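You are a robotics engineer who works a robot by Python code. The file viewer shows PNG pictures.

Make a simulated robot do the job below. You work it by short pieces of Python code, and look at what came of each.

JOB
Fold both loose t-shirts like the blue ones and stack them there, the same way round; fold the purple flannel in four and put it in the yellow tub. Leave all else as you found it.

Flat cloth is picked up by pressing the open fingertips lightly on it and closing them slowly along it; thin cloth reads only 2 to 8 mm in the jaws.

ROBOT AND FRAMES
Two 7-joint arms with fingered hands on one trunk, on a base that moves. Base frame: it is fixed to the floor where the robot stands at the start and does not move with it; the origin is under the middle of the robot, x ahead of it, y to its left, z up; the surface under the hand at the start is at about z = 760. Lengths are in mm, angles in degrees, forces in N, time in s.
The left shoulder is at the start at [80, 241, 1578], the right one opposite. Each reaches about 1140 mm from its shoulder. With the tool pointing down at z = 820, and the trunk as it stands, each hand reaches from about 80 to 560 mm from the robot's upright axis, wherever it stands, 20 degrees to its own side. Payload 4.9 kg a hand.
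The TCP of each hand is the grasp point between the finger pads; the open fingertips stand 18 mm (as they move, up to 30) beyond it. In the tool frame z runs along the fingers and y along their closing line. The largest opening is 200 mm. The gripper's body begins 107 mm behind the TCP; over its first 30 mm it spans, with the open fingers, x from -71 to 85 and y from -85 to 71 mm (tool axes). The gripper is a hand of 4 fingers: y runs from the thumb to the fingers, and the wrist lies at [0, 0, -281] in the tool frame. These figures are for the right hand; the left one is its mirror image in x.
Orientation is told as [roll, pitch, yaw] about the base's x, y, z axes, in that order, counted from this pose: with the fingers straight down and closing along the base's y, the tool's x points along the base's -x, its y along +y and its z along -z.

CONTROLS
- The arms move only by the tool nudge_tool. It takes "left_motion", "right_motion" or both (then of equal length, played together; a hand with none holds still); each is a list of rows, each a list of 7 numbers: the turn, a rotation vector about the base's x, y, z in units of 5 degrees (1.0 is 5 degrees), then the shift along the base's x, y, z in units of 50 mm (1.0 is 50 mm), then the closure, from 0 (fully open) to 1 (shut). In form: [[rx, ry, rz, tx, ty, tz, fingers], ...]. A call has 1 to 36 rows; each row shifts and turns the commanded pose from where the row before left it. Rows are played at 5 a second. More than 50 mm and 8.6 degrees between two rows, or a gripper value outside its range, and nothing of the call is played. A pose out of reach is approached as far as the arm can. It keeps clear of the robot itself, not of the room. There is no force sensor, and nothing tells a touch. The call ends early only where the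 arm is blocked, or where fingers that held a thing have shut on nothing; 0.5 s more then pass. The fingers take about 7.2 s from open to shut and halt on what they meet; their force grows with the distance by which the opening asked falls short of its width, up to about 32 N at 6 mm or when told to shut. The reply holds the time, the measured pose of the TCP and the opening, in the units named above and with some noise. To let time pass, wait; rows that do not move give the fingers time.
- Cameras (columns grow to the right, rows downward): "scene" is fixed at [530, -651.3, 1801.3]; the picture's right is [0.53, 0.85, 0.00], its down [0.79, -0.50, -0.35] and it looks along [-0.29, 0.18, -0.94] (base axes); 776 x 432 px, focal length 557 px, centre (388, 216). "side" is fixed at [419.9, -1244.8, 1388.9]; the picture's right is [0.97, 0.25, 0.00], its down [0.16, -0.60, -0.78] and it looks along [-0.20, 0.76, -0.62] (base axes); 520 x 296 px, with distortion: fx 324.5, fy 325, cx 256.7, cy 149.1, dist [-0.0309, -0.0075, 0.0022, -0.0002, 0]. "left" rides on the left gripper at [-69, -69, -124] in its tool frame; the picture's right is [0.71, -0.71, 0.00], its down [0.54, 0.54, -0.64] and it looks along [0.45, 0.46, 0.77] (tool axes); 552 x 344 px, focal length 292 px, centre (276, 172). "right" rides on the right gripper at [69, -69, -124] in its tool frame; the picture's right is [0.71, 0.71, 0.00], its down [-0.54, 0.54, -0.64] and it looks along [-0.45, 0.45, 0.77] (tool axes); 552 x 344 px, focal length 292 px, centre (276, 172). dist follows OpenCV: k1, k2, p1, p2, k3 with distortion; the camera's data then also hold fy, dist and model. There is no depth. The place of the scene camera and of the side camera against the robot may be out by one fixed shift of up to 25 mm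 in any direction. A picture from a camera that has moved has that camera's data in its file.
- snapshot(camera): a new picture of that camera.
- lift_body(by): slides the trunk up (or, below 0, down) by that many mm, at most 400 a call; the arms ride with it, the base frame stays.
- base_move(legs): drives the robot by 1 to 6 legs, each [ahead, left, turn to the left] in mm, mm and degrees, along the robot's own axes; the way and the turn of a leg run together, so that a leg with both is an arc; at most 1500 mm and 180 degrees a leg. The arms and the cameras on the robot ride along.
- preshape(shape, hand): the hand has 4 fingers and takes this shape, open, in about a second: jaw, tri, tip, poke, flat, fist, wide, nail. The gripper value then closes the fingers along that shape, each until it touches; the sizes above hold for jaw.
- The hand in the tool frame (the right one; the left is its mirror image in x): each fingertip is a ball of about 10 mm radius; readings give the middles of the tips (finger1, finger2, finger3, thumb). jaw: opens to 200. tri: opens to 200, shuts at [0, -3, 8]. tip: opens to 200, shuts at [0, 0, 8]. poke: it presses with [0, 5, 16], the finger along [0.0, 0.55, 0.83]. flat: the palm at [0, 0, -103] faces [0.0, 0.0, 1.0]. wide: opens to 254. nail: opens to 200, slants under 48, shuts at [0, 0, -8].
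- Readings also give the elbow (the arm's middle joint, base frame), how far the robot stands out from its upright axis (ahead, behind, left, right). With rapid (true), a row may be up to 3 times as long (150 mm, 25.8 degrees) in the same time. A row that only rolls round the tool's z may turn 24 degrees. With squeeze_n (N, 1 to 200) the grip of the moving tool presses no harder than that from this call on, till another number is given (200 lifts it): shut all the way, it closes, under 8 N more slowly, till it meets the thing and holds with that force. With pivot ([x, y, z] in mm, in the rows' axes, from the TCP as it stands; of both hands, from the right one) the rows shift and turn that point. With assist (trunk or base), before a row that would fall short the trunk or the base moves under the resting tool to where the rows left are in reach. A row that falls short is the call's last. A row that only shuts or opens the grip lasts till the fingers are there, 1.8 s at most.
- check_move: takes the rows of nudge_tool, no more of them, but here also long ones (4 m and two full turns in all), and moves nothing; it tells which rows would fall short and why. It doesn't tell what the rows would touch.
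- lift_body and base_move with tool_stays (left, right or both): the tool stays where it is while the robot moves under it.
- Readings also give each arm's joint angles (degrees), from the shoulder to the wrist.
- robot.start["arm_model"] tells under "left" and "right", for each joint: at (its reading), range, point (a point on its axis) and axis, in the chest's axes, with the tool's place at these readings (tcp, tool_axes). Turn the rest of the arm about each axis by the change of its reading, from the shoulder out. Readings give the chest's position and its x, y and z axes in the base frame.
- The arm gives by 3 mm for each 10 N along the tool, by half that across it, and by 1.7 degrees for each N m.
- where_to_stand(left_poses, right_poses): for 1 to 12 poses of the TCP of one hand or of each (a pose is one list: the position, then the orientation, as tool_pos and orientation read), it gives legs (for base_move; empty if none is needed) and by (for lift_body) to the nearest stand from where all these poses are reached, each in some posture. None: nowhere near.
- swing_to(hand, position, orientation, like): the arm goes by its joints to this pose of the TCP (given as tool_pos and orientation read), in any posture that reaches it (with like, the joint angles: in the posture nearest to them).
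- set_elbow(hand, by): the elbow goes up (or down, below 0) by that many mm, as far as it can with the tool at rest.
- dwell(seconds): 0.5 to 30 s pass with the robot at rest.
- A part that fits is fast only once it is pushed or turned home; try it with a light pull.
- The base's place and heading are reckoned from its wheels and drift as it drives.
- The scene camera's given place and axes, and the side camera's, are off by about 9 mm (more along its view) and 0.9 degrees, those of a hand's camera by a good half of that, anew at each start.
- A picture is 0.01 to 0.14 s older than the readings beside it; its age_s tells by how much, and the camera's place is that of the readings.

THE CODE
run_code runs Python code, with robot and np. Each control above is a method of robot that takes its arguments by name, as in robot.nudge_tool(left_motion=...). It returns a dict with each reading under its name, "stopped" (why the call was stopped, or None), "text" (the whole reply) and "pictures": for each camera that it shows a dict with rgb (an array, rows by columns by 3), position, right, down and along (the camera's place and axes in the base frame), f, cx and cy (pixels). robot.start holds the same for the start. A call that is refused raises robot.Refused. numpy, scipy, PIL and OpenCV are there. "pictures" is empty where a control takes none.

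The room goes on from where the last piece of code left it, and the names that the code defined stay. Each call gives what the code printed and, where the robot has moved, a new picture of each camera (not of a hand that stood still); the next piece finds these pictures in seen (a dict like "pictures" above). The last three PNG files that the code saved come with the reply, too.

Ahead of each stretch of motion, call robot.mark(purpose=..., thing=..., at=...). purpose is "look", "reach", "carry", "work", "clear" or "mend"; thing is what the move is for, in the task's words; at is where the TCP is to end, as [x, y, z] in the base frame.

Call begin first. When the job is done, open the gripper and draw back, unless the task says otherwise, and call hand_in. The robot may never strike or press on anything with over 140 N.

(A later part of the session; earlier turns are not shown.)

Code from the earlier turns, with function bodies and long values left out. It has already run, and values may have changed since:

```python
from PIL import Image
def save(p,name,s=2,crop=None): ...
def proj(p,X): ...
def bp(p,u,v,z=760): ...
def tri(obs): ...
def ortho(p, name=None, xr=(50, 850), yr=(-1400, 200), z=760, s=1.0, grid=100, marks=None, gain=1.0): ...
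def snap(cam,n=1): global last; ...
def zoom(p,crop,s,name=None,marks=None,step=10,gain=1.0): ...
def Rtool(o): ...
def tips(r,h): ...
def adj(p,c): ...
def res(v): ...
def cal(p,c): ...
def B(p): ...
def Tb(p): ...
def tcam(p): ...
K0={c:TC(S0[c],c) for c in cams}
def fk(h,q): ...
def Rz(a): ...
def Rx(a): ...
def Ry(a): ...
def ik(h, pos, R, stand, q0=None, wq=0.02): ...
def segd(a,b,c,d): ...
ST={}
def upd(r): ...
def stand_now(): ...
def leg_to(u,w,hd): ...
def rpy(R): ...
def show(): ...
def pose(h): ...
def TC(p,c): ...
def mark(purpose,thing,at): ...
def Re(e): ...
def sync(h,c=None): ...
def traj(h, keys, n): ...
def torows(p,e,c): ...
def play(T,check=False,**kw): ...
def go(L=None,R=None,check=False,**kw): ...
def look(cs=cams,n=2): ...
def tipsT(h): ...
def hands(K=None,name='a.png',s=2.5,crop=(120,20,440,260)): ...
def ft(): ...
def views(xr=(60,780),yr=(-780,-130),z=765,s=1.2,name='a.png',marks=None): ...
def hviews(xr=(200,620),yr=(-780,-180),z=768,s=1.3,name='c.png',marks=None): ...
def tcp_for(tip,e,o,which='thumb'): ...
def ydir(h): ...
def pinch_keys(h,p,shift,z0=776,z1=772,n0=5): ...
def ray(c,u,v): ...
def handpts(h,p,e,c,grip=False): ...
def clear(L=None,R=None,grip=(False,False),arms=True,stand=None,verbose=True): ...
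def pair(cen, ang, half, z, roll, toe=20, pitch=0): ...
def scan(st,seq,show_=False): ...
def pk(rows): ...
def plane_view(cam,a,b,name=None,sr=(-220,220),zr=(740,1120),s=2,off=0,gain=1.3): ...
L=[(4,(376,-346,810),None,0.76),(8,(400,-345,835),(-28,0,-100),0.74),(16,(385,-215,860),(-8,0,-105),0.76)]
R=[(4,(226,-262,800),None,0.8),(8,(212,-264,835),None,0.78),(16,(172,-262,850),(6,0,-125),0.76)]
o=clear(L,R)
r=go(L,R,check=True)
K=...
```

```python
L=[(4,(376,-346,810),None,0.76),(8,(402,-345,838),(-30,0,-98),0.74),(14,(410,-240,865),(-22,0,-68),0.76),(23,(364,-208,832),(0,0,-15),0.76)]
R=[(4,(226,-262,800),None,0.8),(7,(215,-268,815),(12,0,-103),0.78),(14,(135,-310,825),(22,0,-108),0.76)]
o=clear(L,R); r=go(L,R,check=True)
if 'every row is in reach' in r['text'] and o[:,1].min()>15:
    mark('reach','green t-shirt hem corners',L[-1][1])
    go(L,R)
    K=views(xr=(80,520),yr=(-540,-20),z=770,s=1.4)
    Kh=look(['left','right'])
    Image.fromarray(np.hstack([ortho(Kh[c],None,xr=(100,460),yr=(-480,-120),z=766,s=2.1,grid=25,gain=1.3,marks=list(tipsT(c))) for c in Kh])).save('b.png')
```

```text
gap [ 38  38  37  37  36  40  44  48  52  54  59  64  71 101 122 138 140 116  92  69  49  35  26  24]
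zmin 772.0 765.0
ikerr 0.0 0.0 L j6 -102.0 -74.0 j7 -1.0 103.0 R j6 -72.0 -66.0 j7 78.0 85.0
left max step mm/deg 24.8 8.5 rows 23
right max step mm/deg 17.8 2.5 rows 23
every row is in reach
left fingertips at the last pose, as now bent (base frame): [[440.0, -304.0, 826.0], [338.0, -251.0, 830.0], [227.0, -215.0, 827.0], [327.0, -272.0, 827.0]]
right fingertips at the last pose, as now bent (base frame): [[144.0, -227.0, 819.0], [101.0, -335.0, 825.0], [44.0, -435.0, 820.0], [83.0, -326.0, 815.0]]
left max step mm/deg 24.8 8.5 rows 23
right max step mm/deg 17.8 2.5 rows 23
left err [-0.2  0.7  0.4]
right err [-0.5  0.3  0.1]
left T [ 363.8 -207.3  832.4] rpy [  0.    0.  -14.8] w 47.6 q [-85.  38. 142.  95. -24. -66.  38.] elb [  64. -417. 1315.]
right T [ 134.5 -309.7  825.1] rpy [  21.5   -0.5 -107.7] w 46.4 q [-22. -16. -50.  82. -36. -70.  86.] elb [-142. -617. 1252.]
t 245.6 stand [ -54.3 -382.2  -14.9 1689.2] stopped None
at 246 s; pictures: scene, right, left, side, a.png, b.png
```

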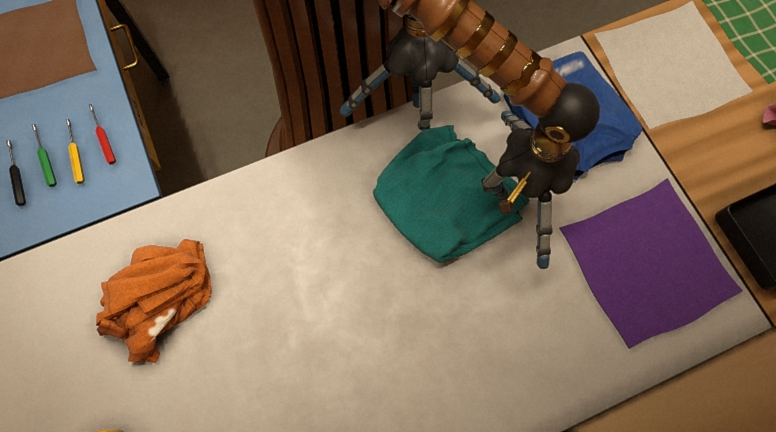

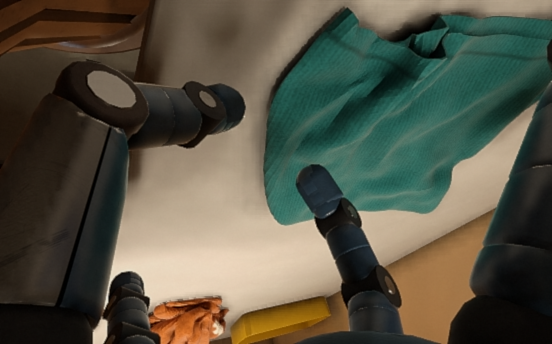

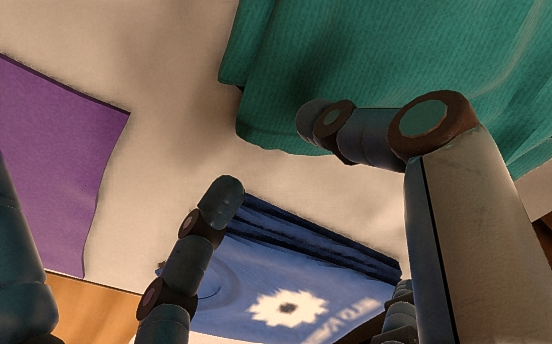

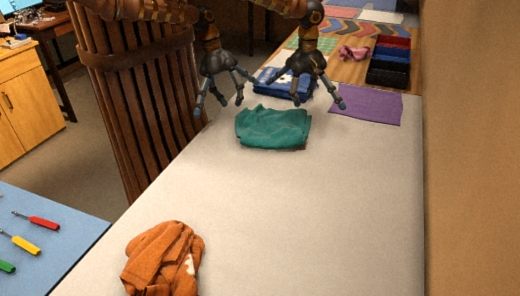

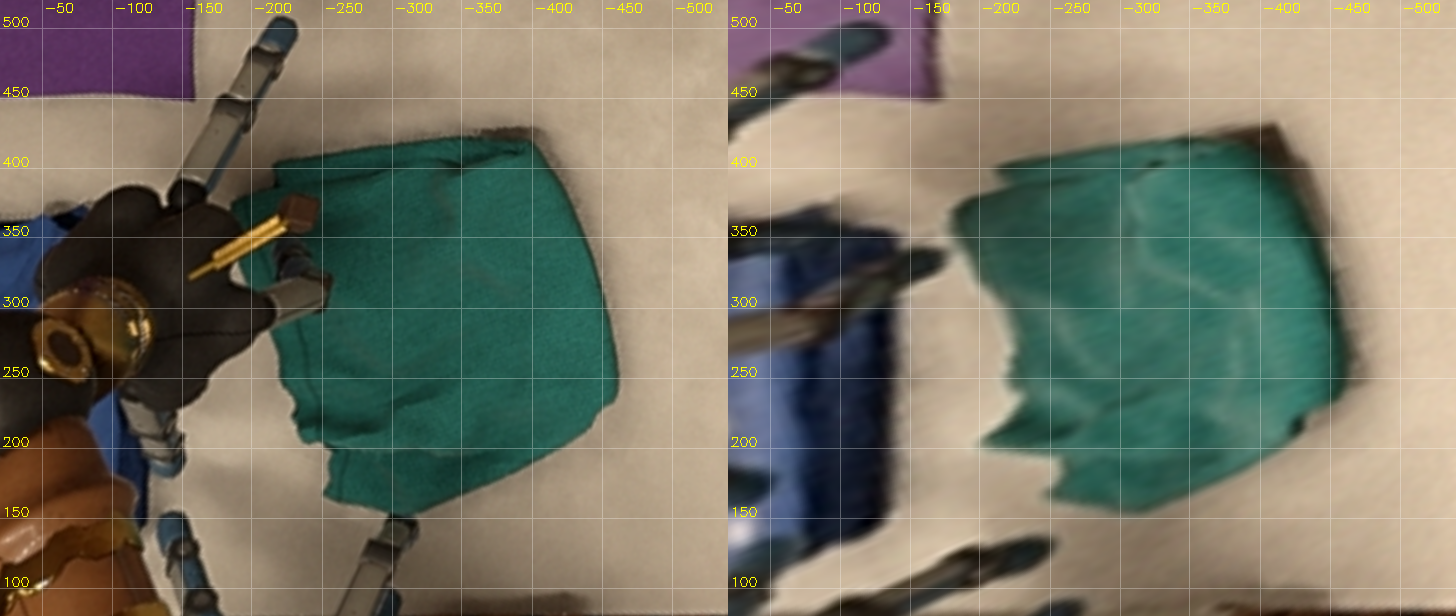

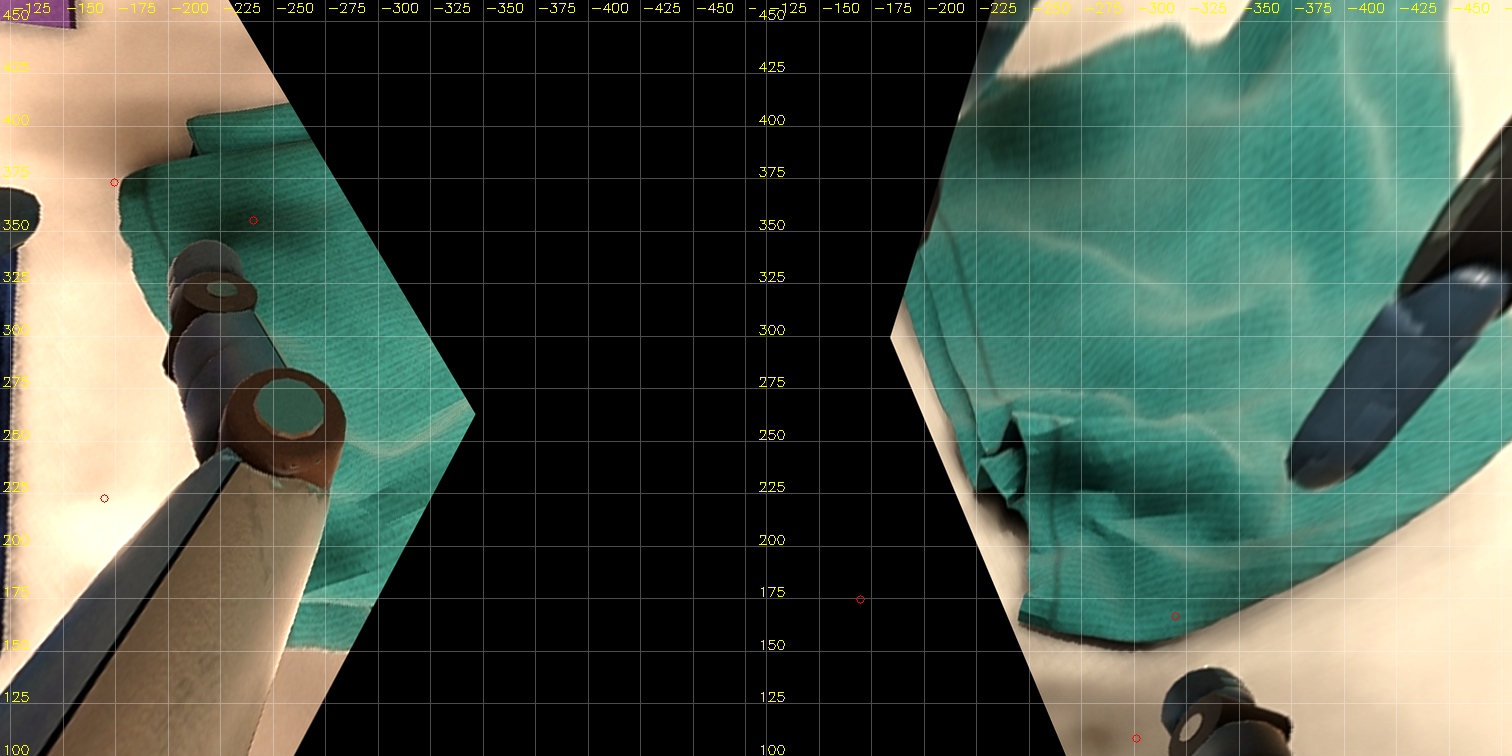

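```python
print(tri([(Kh['left'],237,133),(K['side'],306,109)]), tri([(Kh['left'],219,79),(K['side'],313,115)]))
e=(-22,0,-18)
p0=tcp_for((372,-163,771.5),e,40,'f2'); p1=tcp_for((364,-188,770),e,8,'f2'); print(p0,p1)
L=[(6,p0,e,0.8),(9,p0*0.6+p1*0.4,None,0.9),(13,p0*0.1+p1*0.9,None,1.0),(16,p1,None,1.0),(19,None,None,1.0)]
o=clear(L,None); r=go(L,None,check=True)
if 'every row is in reach' in r['text'] and o[:,1].min()>15:
    mark('reach','green t-shirt far hem corner',p1)
    go(L,None,squeeze_n=9); ft(); print(tipsT('left').round())
    Kh=look(['right','left'])
    Image.fromarray(np.hstack([zoom(Kh['right'],(252,0,552,220),2.6,gain=1.8),zoom(Kh['left'],(130,20,430,240),2.6,gain=1.6)])).save('b.png')
```

```text
(array([ 374.7, -185. ,  775. ]), [1.842893434650737, 1.8428934346505723]) (array([ 404.6, -213.4,  773.4]), [1.3843309185400334, 1.3843309185399921])
[ 364.3 -186.6  790.2] [ 360.9 -197.5  782.7]
gap [24 24 25 29 36 42 46 46 45 45 44 44 43 43 43 42 42 42 42 42]
zmin 759.0 793.0
ikerr 0.0 0.0 L j6 -84.0 -66.0 j7 29.0 37.0 R j6 -70.0 -70.0 j7 88.0 88.0
left max step mm/deg 11.1 5.3 rows 19
every row is in reach
left fingertips at the last pose, as now bent (base frame): [[465.0, -308.0, 795.0], [343.0, -223.0, 763.0], [202.0, -181.0, 795.0], [316.0, -280.0, 788.0]]
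left max step mm/deg 11.1 5.3 rows 19
left err [-0.1  2.2  2.7]
left T [ 360.8 -195.3  785.4] rpy [-21.7   0.3 -18.2] w 0.0 q [-74.  23. 135.  79.  -7. -82.  29.] elb [ 114. -317. 1266.]
right T [ 134.3 -309.4  825. ] rpy [  21.6   -0.5 -107.7] w 46.4 q [-22. -16. -50.  82. -36. -70.  86.] elb [-142. -617. 1252.]
t 249.8 stand [ -54.3 -382.2  -14.9 1688.9] stopped None
tips L [-128.6    0.6    0.4    0.3    9.4   12.6  123.9   -1.1    3.1    0.8   -8.8   12.2] 
tips R [ 145.5    0.6  -13.4    0.    33.4    7.3 -146.5   -0.7  -12.6    0.4  -33.1    8.8]
[[ 483. -235.  784.]
 [ 362. -191.  770.]
 [ 242. -159.  784.]
 [ 356. -207.  777.]]
at 250 s; pictures: scene, left, side, b.png
```

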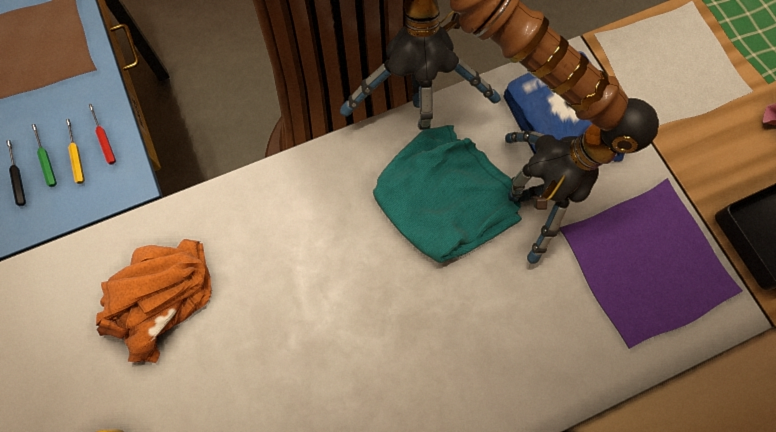

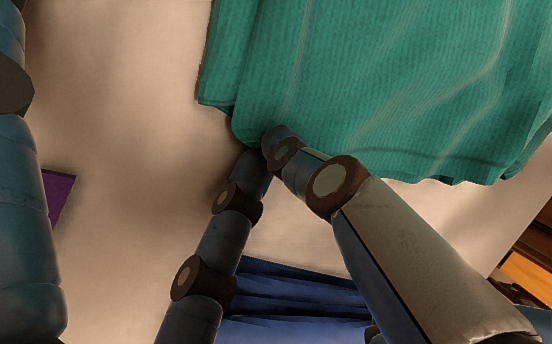

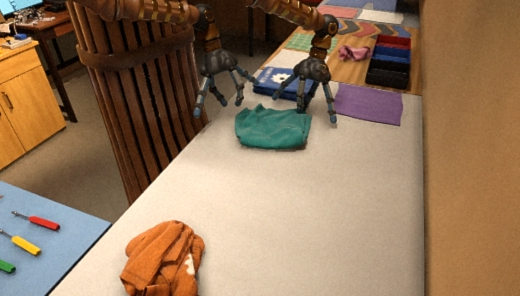

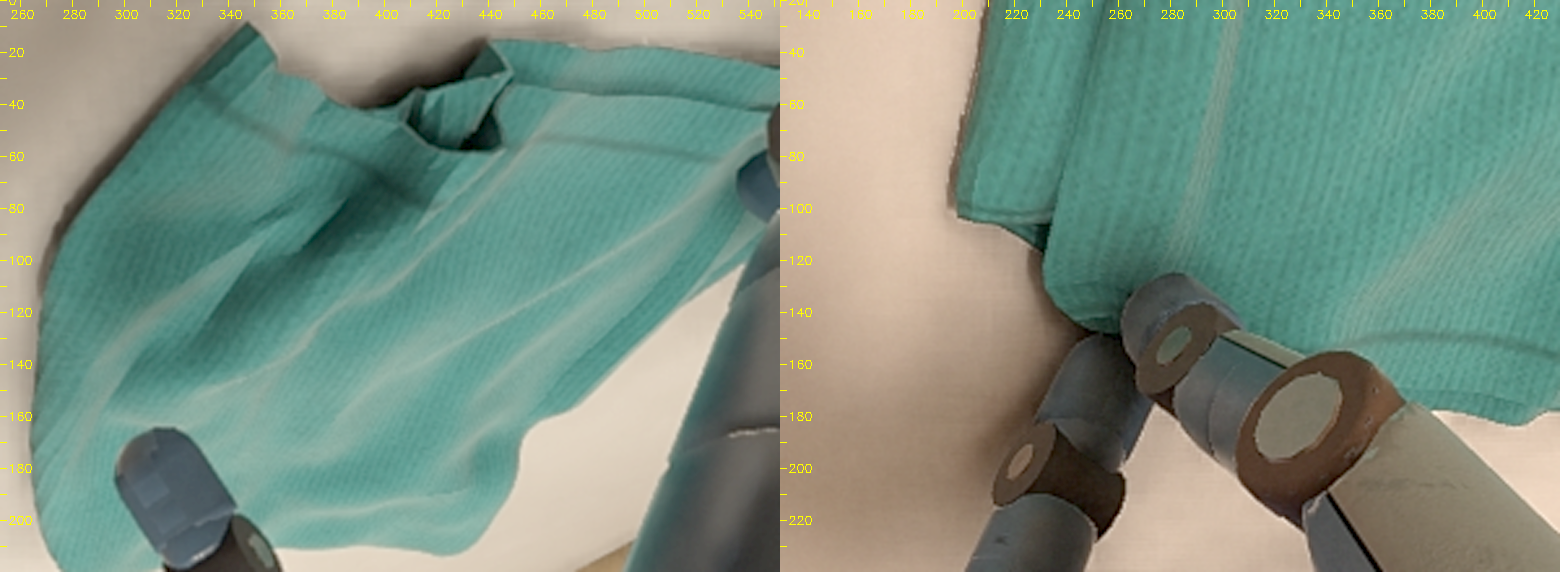

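```python
K=look(['side','scene'],8)
Image.fromarray(np.hstack([zoom(K['side'],(270,100,330,160),13,gain=1.7),zoom(K['scene'],(420,190,540,280),8.667,gain=1.7)[:780]])).save('c.png')
ortho(K['scene'],'a.png',xr=(120,470),yr=(-490,-140),z=778,s=2.4,grid=25,gain=1.5);
```

```text
at 250 s; pictures: c.png, a.png
```

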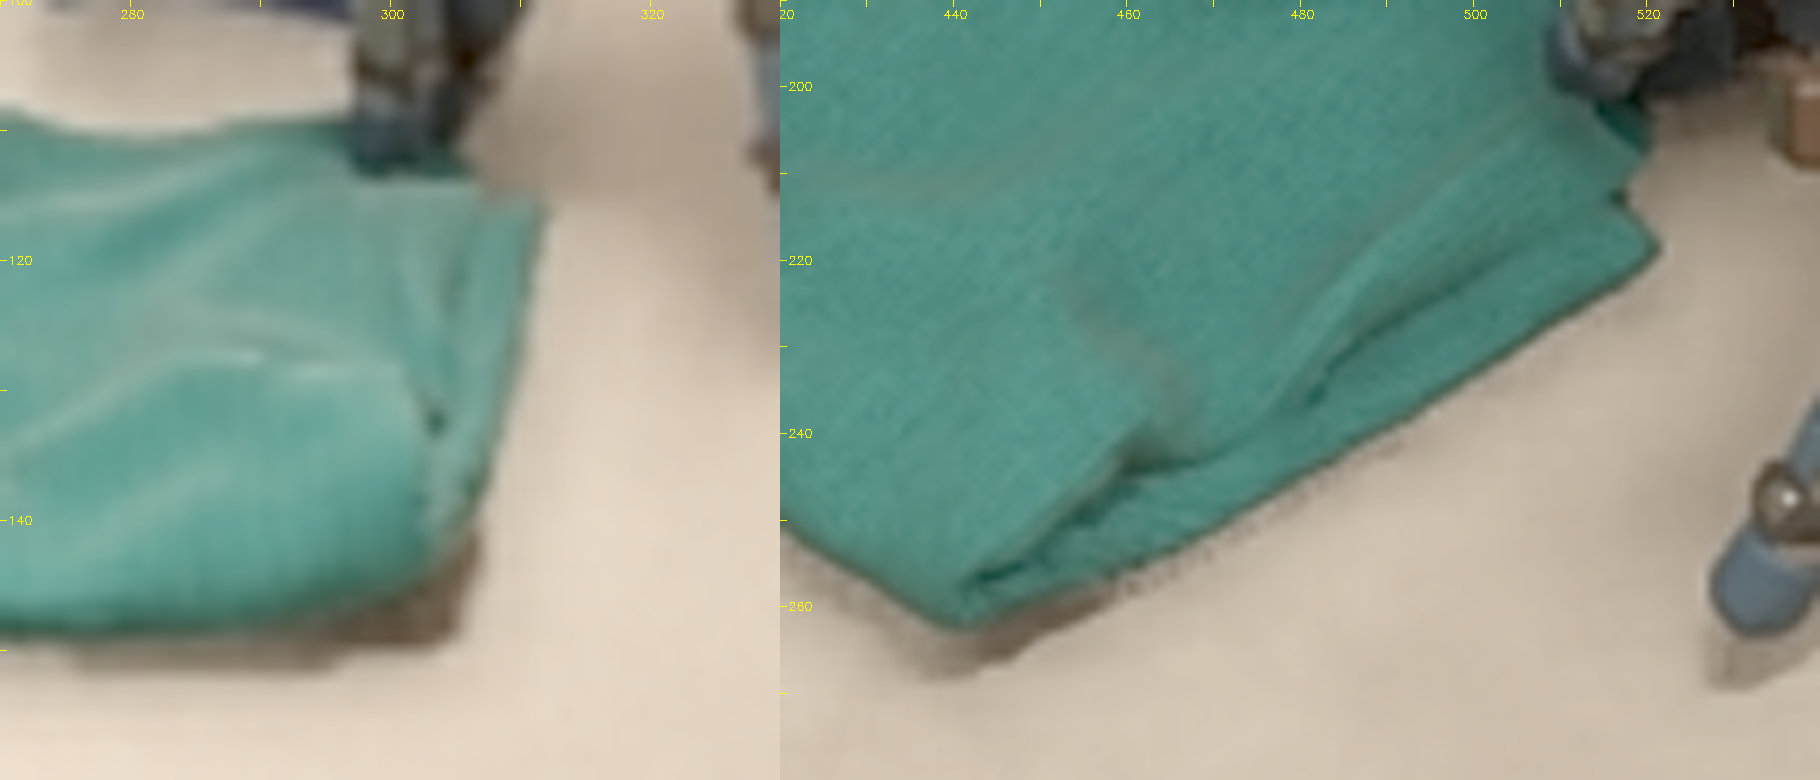

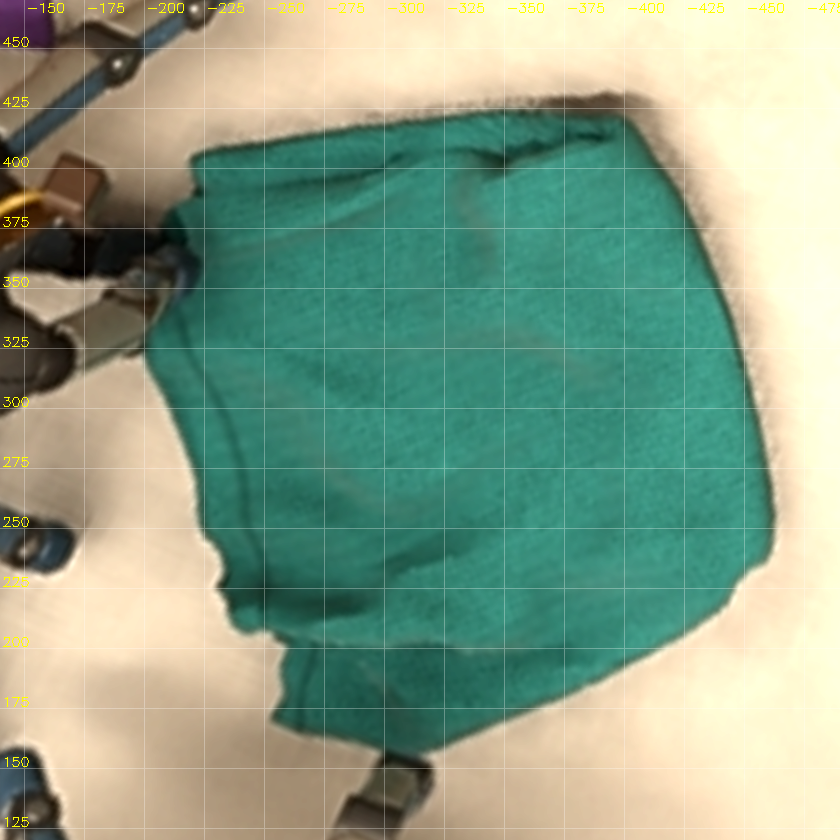

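```python
print(tri([(K['scene'],459,245),(K['side'],303.5,132.5)]), tri([(K['scene'],461,238),(K['side'],301,128.5)]), tri([(K['scene'],440,261),(K['side'],303,143)]))
e=(-37,0,-88)
p0=tcp_for((438,-358,800),e,34,'f2'); print(p0)
L=[(4,(366,-188,815),(-24,0,-22),0.92),(11,(405,-265,850),(-32,0,-58),0.83),(18,p0,e,0.83)]
o=clear(L,None); r=go(L,None,check=True)
if 'every row is in reach' in r['text'] and o[:,1].min()>15:
    mark('reach','green t-shirt far edge',p0)
    go(L,None); print(tipsT('left').round())
    K=look(['side','scene'],4); Kh=look(['left'],3)
    Image.fromarray(np.hstack([zoom(K['side'],(270,100,350,170),10,gain=1.7),zoom(Kh['left'],(120,20,440,300),2.5,gain=1.5)])).save('c.png')
```

```text
(array([ 408.3, -356.5,  793. ]), [1.3648116329891904, 1.3648116329890896]) (array([ 398.3, -348.9,  800.6]), [0.46999227534623256, 0.4699922753461946]) (array([ 420.2, -400.8,  785.7]), [0.9129856299447945, 0.9129856299448647])
[ 421.3 -358.6  822.6]
gap [ 42  42  41  43  47  53  63  73  75  77  85  96 108 124 142 162 181 195 197]
zmin 759.0 793.0
ikerr 0.0 0.0 L j6 -102.0 -82.0 j7 4.0 28.0 R j6 -70.0 -70.0 j7 88.0 88.0
left max step mm/deg 18.8 6.5 rows 18
every row is in reach
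left fingertips at the last pose, as now bent (base frame): [[356.0, -541.0, 821.0], [369.0, -416.0, 808.0], [378.0, -298.0, 819.0], [355.0, -415.0, 819.0]]
left max step mm/deg 18.8 6.5 rows 18
left err [-0.3  0.3  0.7]
left T [ 421.  -358.2  823.3] rpy [-36.9   0.1 -88. ] w 34.0 q [-32.  27.  60.  40. -23. -94.   6.] elb [ 262. -308. 1300.]
right T [ 134.3 -309.5  825.1] rpy [  21.5   -0.5 -107.7] w 46.4 q [-22. -16. -50.  82. -36. -70.  86.] elb [-143. -617. 1252.]
t 254.3 stand [ -54.3 -382.2  -14.9 1688.7] stopped None
[[ 434. -504.  833.]
 [ 438. -358.  801.]
 [ 423. -212.  834.]
 [ 394. -359.  834.]]
at 254 s; pictures: scene, left, side, c.png
```

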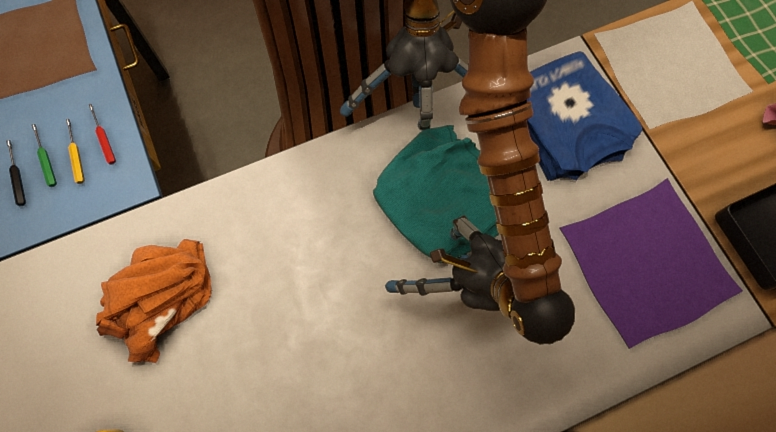

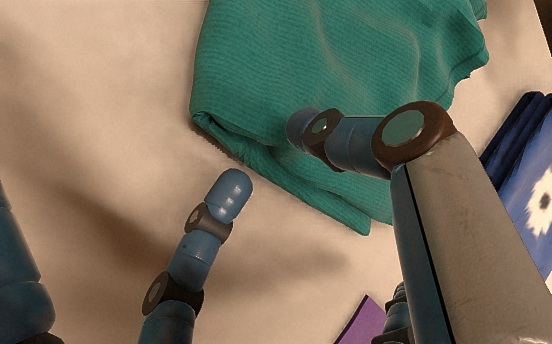

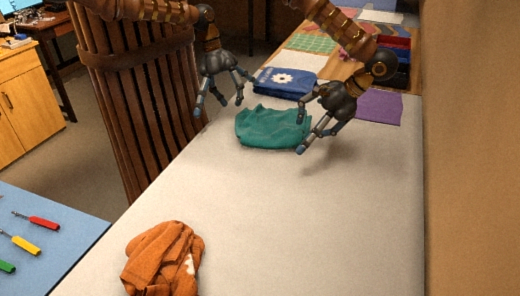

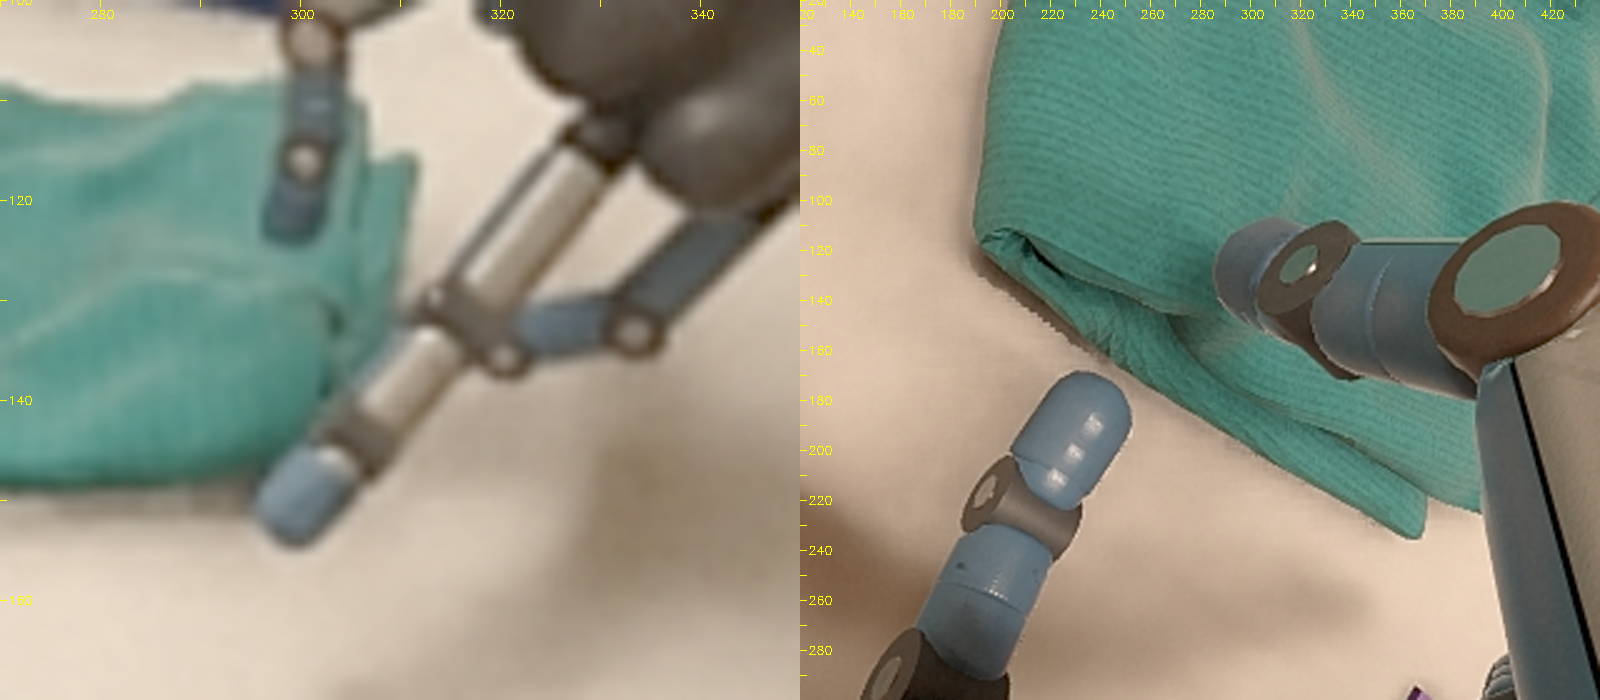

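```python
print(K0.keys())
a=[ortho(k,None,xr=(80,420),yr=(-190,130),z=788,s=1.5,grid=50,gain=1.4) for k in (K0['scene'] if 'position' in K0['scene'] else None,K['scene'],K['side'])]
Image.fromarray(np.hstack(a)).save('a.png')
print(K0['scene']['position'],K['scene']['position'])
Image.fromarray(np.hstack([zoom(K0['side'],(240,55,340,115),8,gain=1.6),zoom(K['side'],(240,55,340,115),8,gain=1.6)])).save('b.png')
```

```text
dict_keys(['scene', 'side', 'right', 'left'])
[ 619.8 -587.4 1796.5] [ 619.9 -587.3 1796.5]
at 254 s; pictures: a.png, b.png
```

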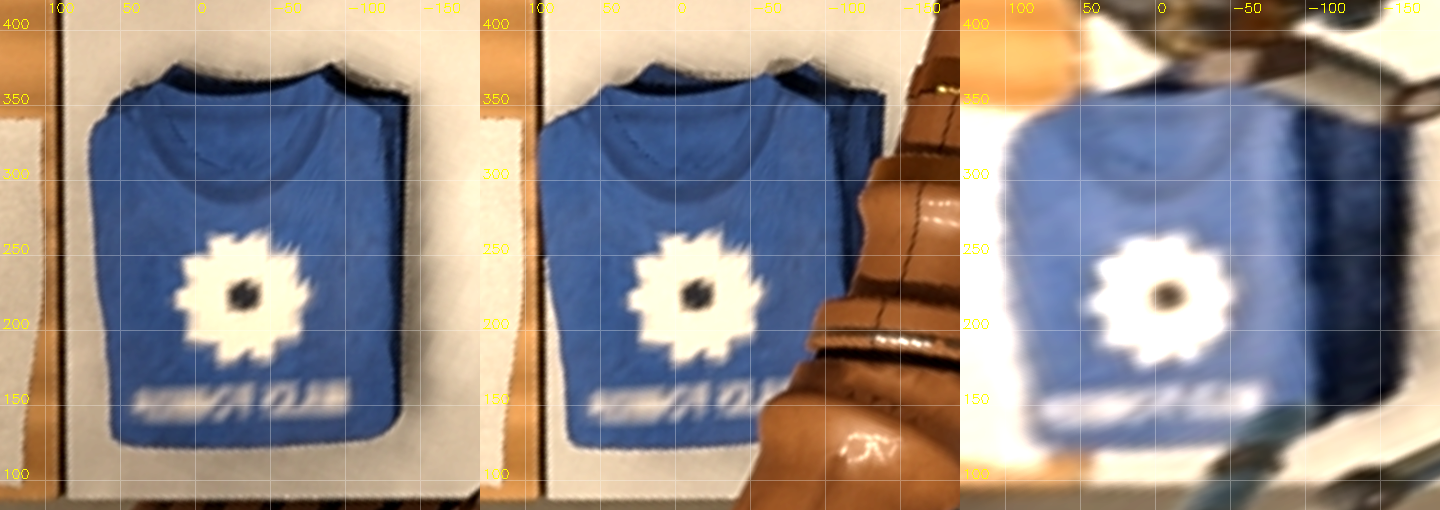

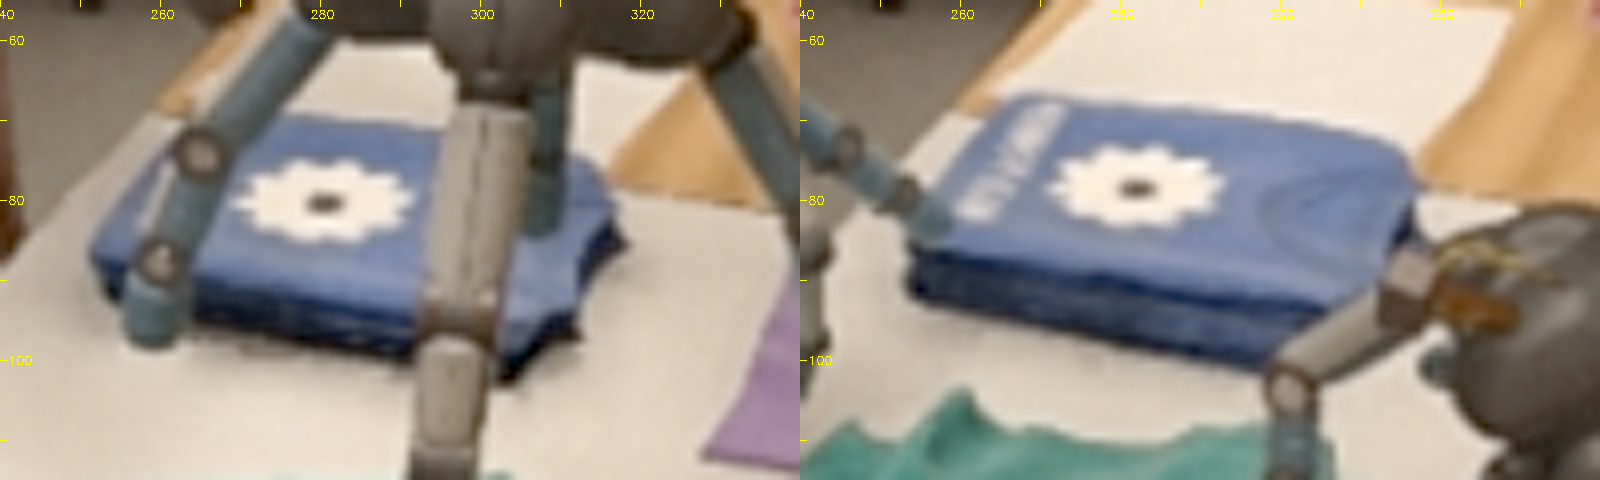

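```python
e=(-37,0,-88)
P=[tcp_for(t,e,30,'f2') for t in [(421,-360,786),(400,-359,785),(372,-356,789)]]
L=[(3,P[0],e,0.85),(6,P[1],e,0.85),(10,P[2],e,0.85)]
mark('reach','green t-shirt far edge',P[-1])
go(L,None); print(tipsT('left').round())
K=look(['side','scene'],4); Kh=look(['left'],3)
Image.fromarray(np.hstack([zoom(K['side'],(250,100,330,170),10,gain=1.7),zoom(Kh['left'],(120,20,440,300),2.5,gain=1.5)])).save('c.png')
```

```text
left max step mm/deg 9.5 0.0 rows 10
left err [-0.4  0.5  0.7]
left T [ 356.5 -356.1  811.1] rpy [-36.8   0.  -87.9] w 29.6 q [-49.  18.  67.  52. -13. -98.   9.] elb [ 186. -294. 1270.]
right T [ 134.5 -309.7  824.9] rpy [  21.5   -0.5 -107.7] w 46.4 q [-22. -16. -50.  82. -36. -70.  86.] elb [-142. -617. 1252.]
t 256.6 stand [ -54.3 -382.2  -14.9 1689.3] stopped None
[[ 370. -502.  821.]
 [ 372. -355.  790.]
 [ 359. -210.  822.]
 [ 332. -357.  819.]]
at 257 s; pictures: scene, left, side, c.png
```

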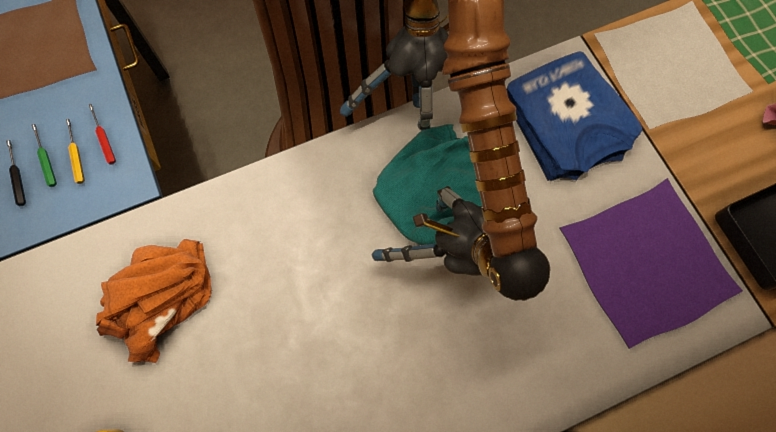

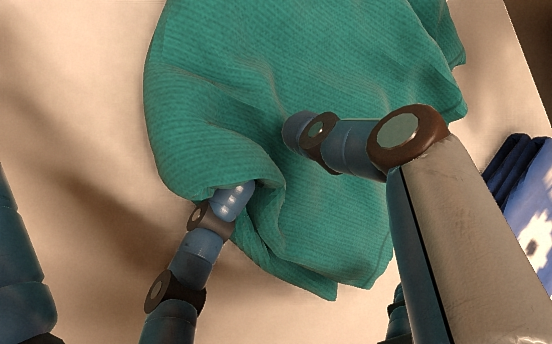

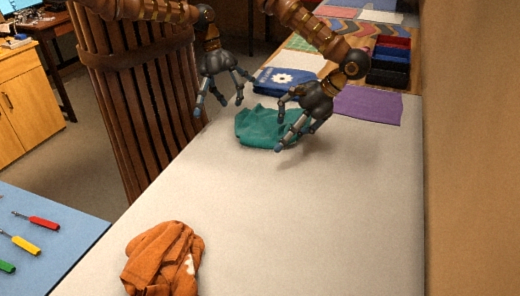

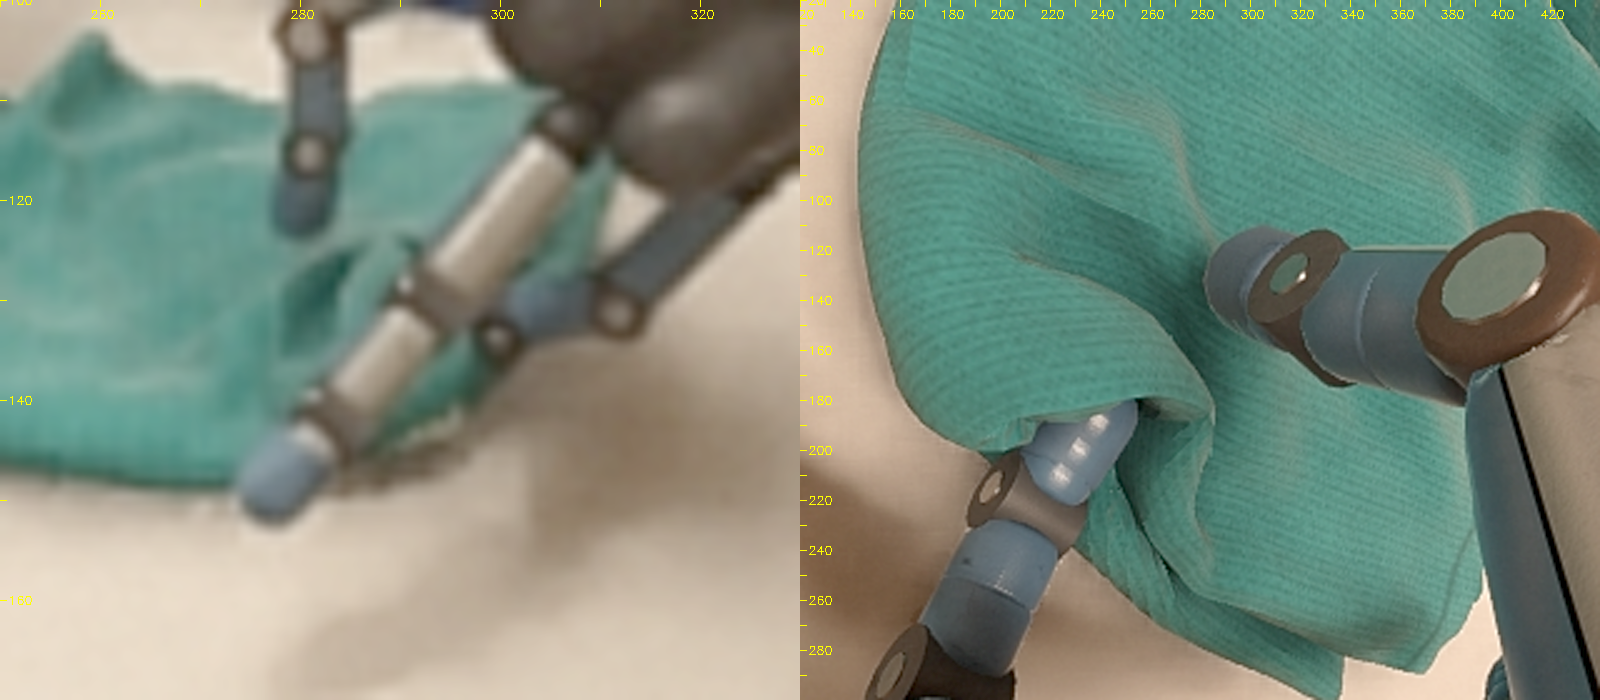

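```python
e=(-37,0,-96)
P=[tcp_for(t,e,30,'f2') for t in [(362,-325,792),(354,-250,797)]]
L=[(4,P[0],(-37,0,-91),0.85),(11,P[1],e,0.85)]
o=clear(L,None)
if o[:,1].min()>15:
    mark('reach','green t-shirt far hem corner',P[-1])
    go(L,None); print(tipsT('left').round())
    K=look(['side','scene'],4); Kh=look(['left','right'],3)
    Image.fromarray(np.hstack([zoom(K['side'],(250,80,330,150),10,gain=1.7),zoom(Kh['left'],(120,20,440,300),2.5,gain=1.5)])).save('c.png')
```

```text
gap [124 122 116 110 105 101  97  94  92  91  90  90]
zmin 777.0 793.0
ikerr 0.0 0.0 L j6 -103.0 -98.0 j7 -0.0 9.0 R j6 -70.0 -70.0 j7 88.0 88.0
left max step mm/deg 14.4 1.0 rows 11
left err [-0.6  0.6  0.3]
left T [ 338.3 -247.8  818.7] rpy [-37.   -0.3 -95.8] w 29.6 q [ -53.    8.   66.   63.   -8. -103.   -0.] elb [ 148. -228. 1249.]
right T [ 134.5 -309.3  825. ] rpy [  21.5   -0.5 -107.7] w 46.4 q [-22. -16. -50.  82. -36. -70.  86.] elb [-142. -617. 1252.]
t 259.1 stand [ -54.3 -382.2  -14.9 1689.2] stopped None
[[ 332. -394.  829.]
 [ 354. -249.  797.]
 [ 361. -103.  829.]
 [ 314. -246.  827.]]
at 259 s; pictures: scene, left, side, c.png
```

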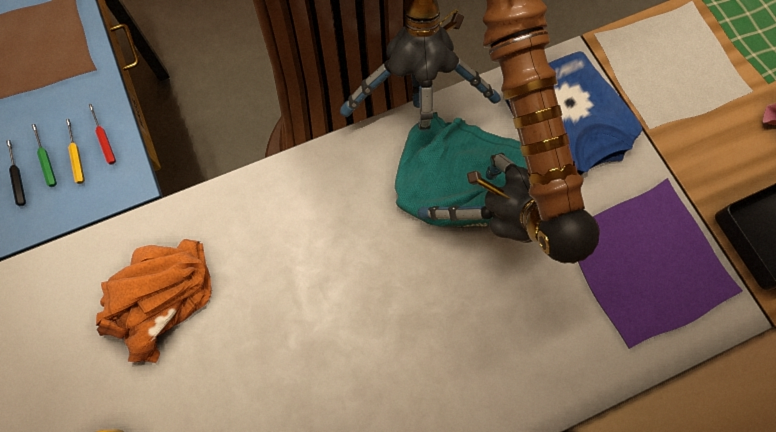

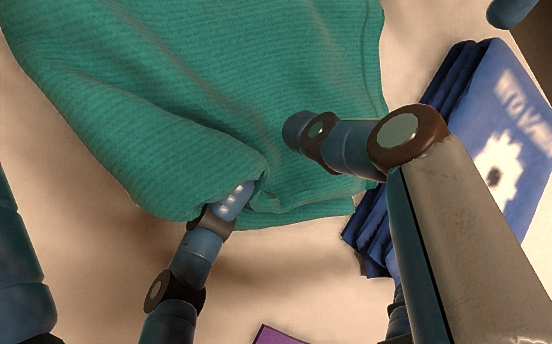

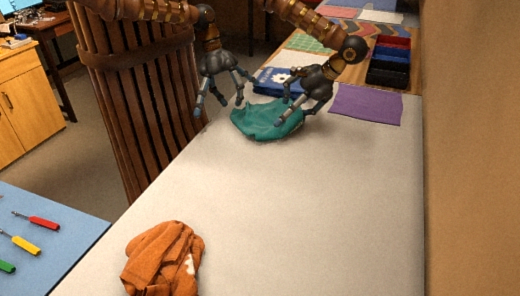

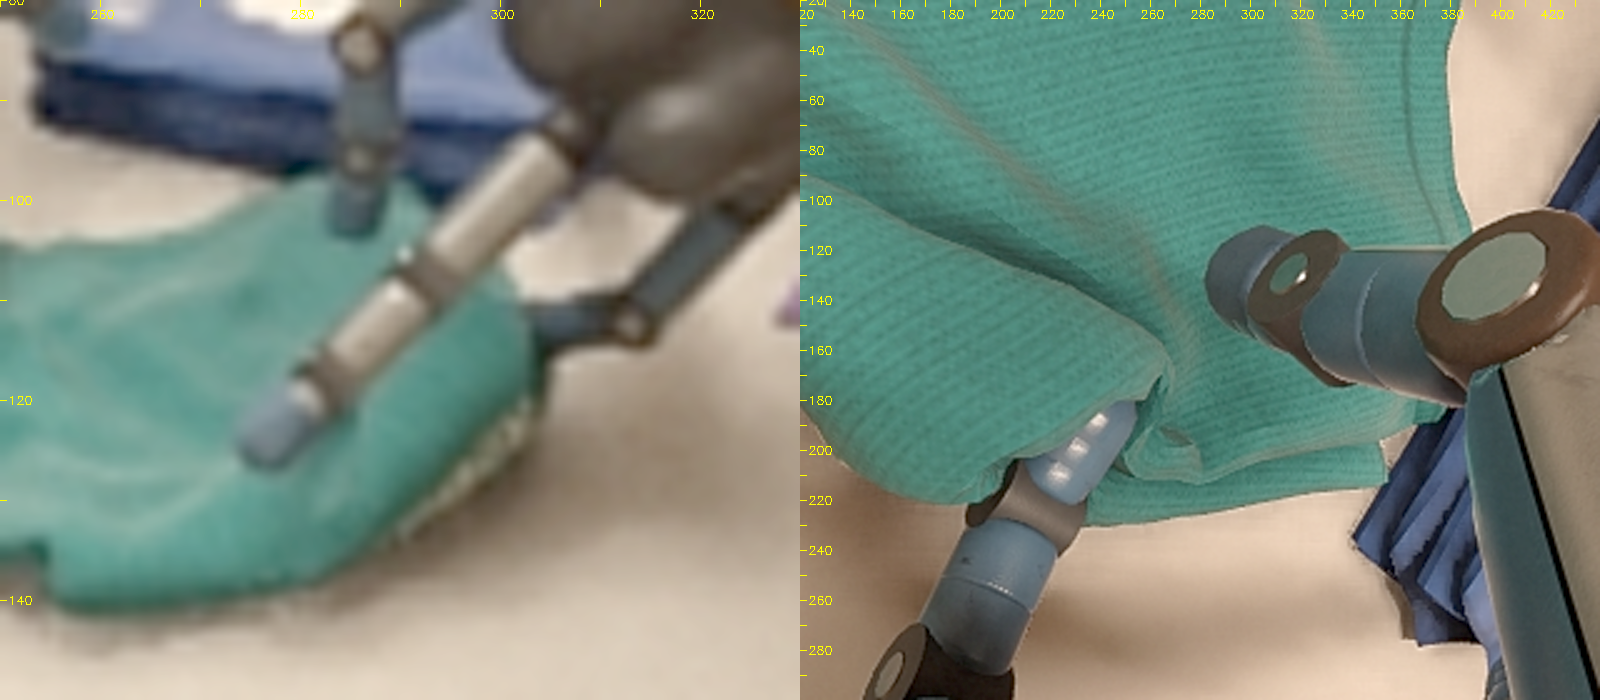

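```python
e=(-30,0,-96)
p1=tcp_for((352,-251,792),e,8,'f2'); print(p1)
L=[(7,p1,e,1.0),(10,None,None,1.0)]
mark('mend','green t-shirt',p1)
go(L,None,squeeze_n=10); ft()
if ST['left_width']>5:
    L=[(6,(368,-330,795),(-25,0,-102),None),(18,(392,-510,788),(-18,0,-112),None)]
    o=clear(L,None,grip=(True,False))
    if o[:,1].min()>15:
        mark('mend','green t-shirt',L[-1][1]); go(L,None)
K=views(xr=(80,520),yr=(-600,120),z=775,s=1.1)
```

```text
[ 343.9 -250.2  805.9]
left max step mm/deg 2.9 1.5 rows 10
left err [-0.5  0.7  0.8]
left T [ 343.4 -249.4  806.7] rpy [-29.9  -0.1 -95.9] w 0.0 q [-62.   0.  63.  68.   4. -98.   7.] elb [ 125. -183. 1242.]
right T [ 134.5 -309.2  825. ] rpy [  21.5   -0.5 -107.7] w 46.4 q [-22. -16. -50.  82. -36. -70.  86.] elb [-142. -617. 1252.]
t 261.9 stand [ -54.3 -382.2  -14.9 1689.2] stopped None
tips L [-140.3    0.4   -7.4    0.3    7.7   10.8  134.9   -0.6   -3.9   -0.5  -10.4   10.8] 
tips R [ 145.5    0.6  -13.4    0.    33.4    7.3 -146.5   -0.7  -12.6    0.4  -33.1    8.8]
at 263 s; pictures: scene, left, side, a.png
```

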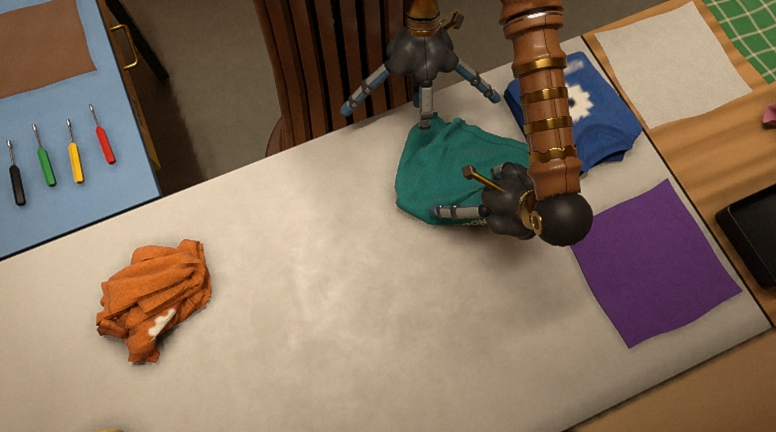

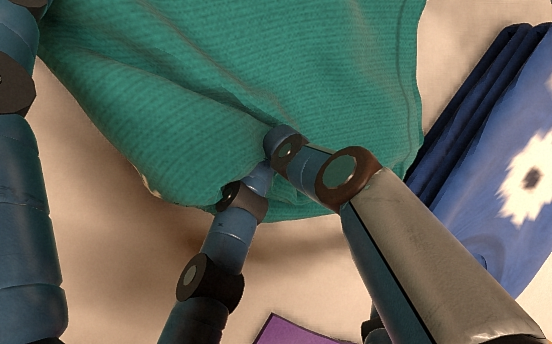

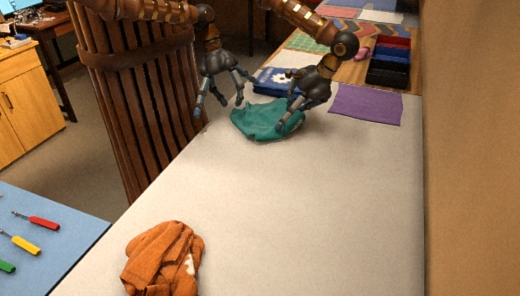

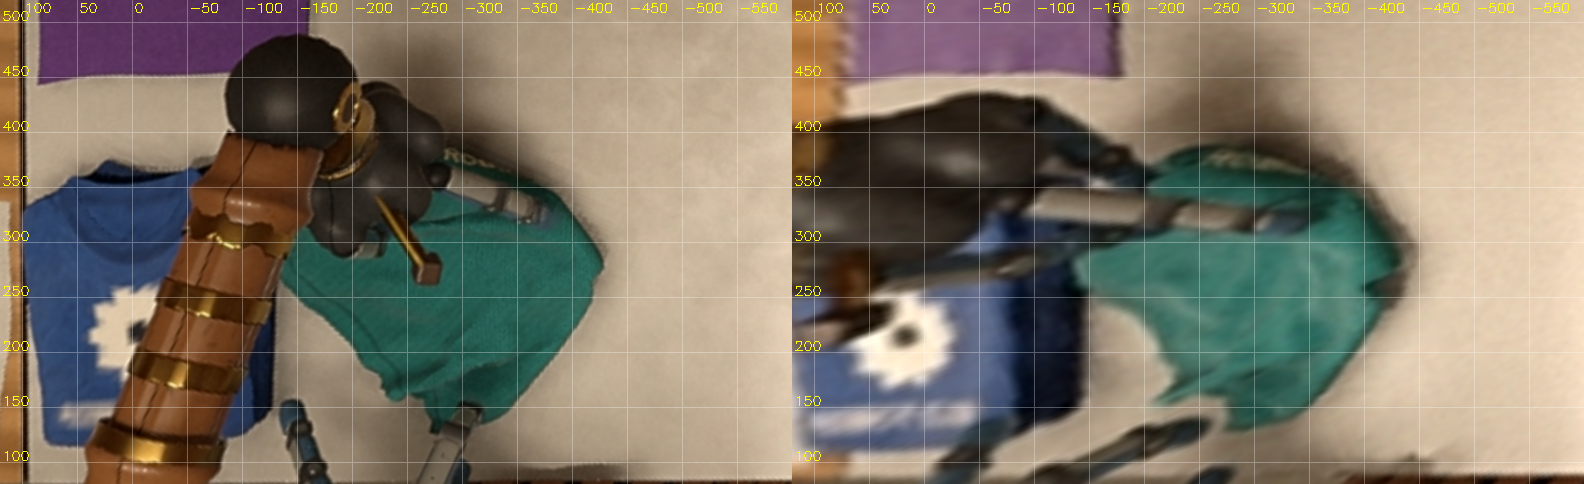

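```python
Kh=look(['left','right'],4); K=look(['scene','side'],5)
Image.fromarray(np.hstack([ortho(k,None,xr=(90,420),yr=(-460,-100),z=z,s=1.6,grid=50,gain=g) for k,z,g in ((K['scene'],775,1.4),(Kh['left'],778,1.3),(Kh['right'],770,1.6))])).save('a.png')
Image.fromarray(np.hstack([zoom(Kh['right'],(0,0,552,344),1.6,gain=1.8),zoom(K['side'],(215,80,325,149),8,gain=1.6)[:550]])).save('b.png')
```

```text
at 263 s; pictures: a.png, b.png
```

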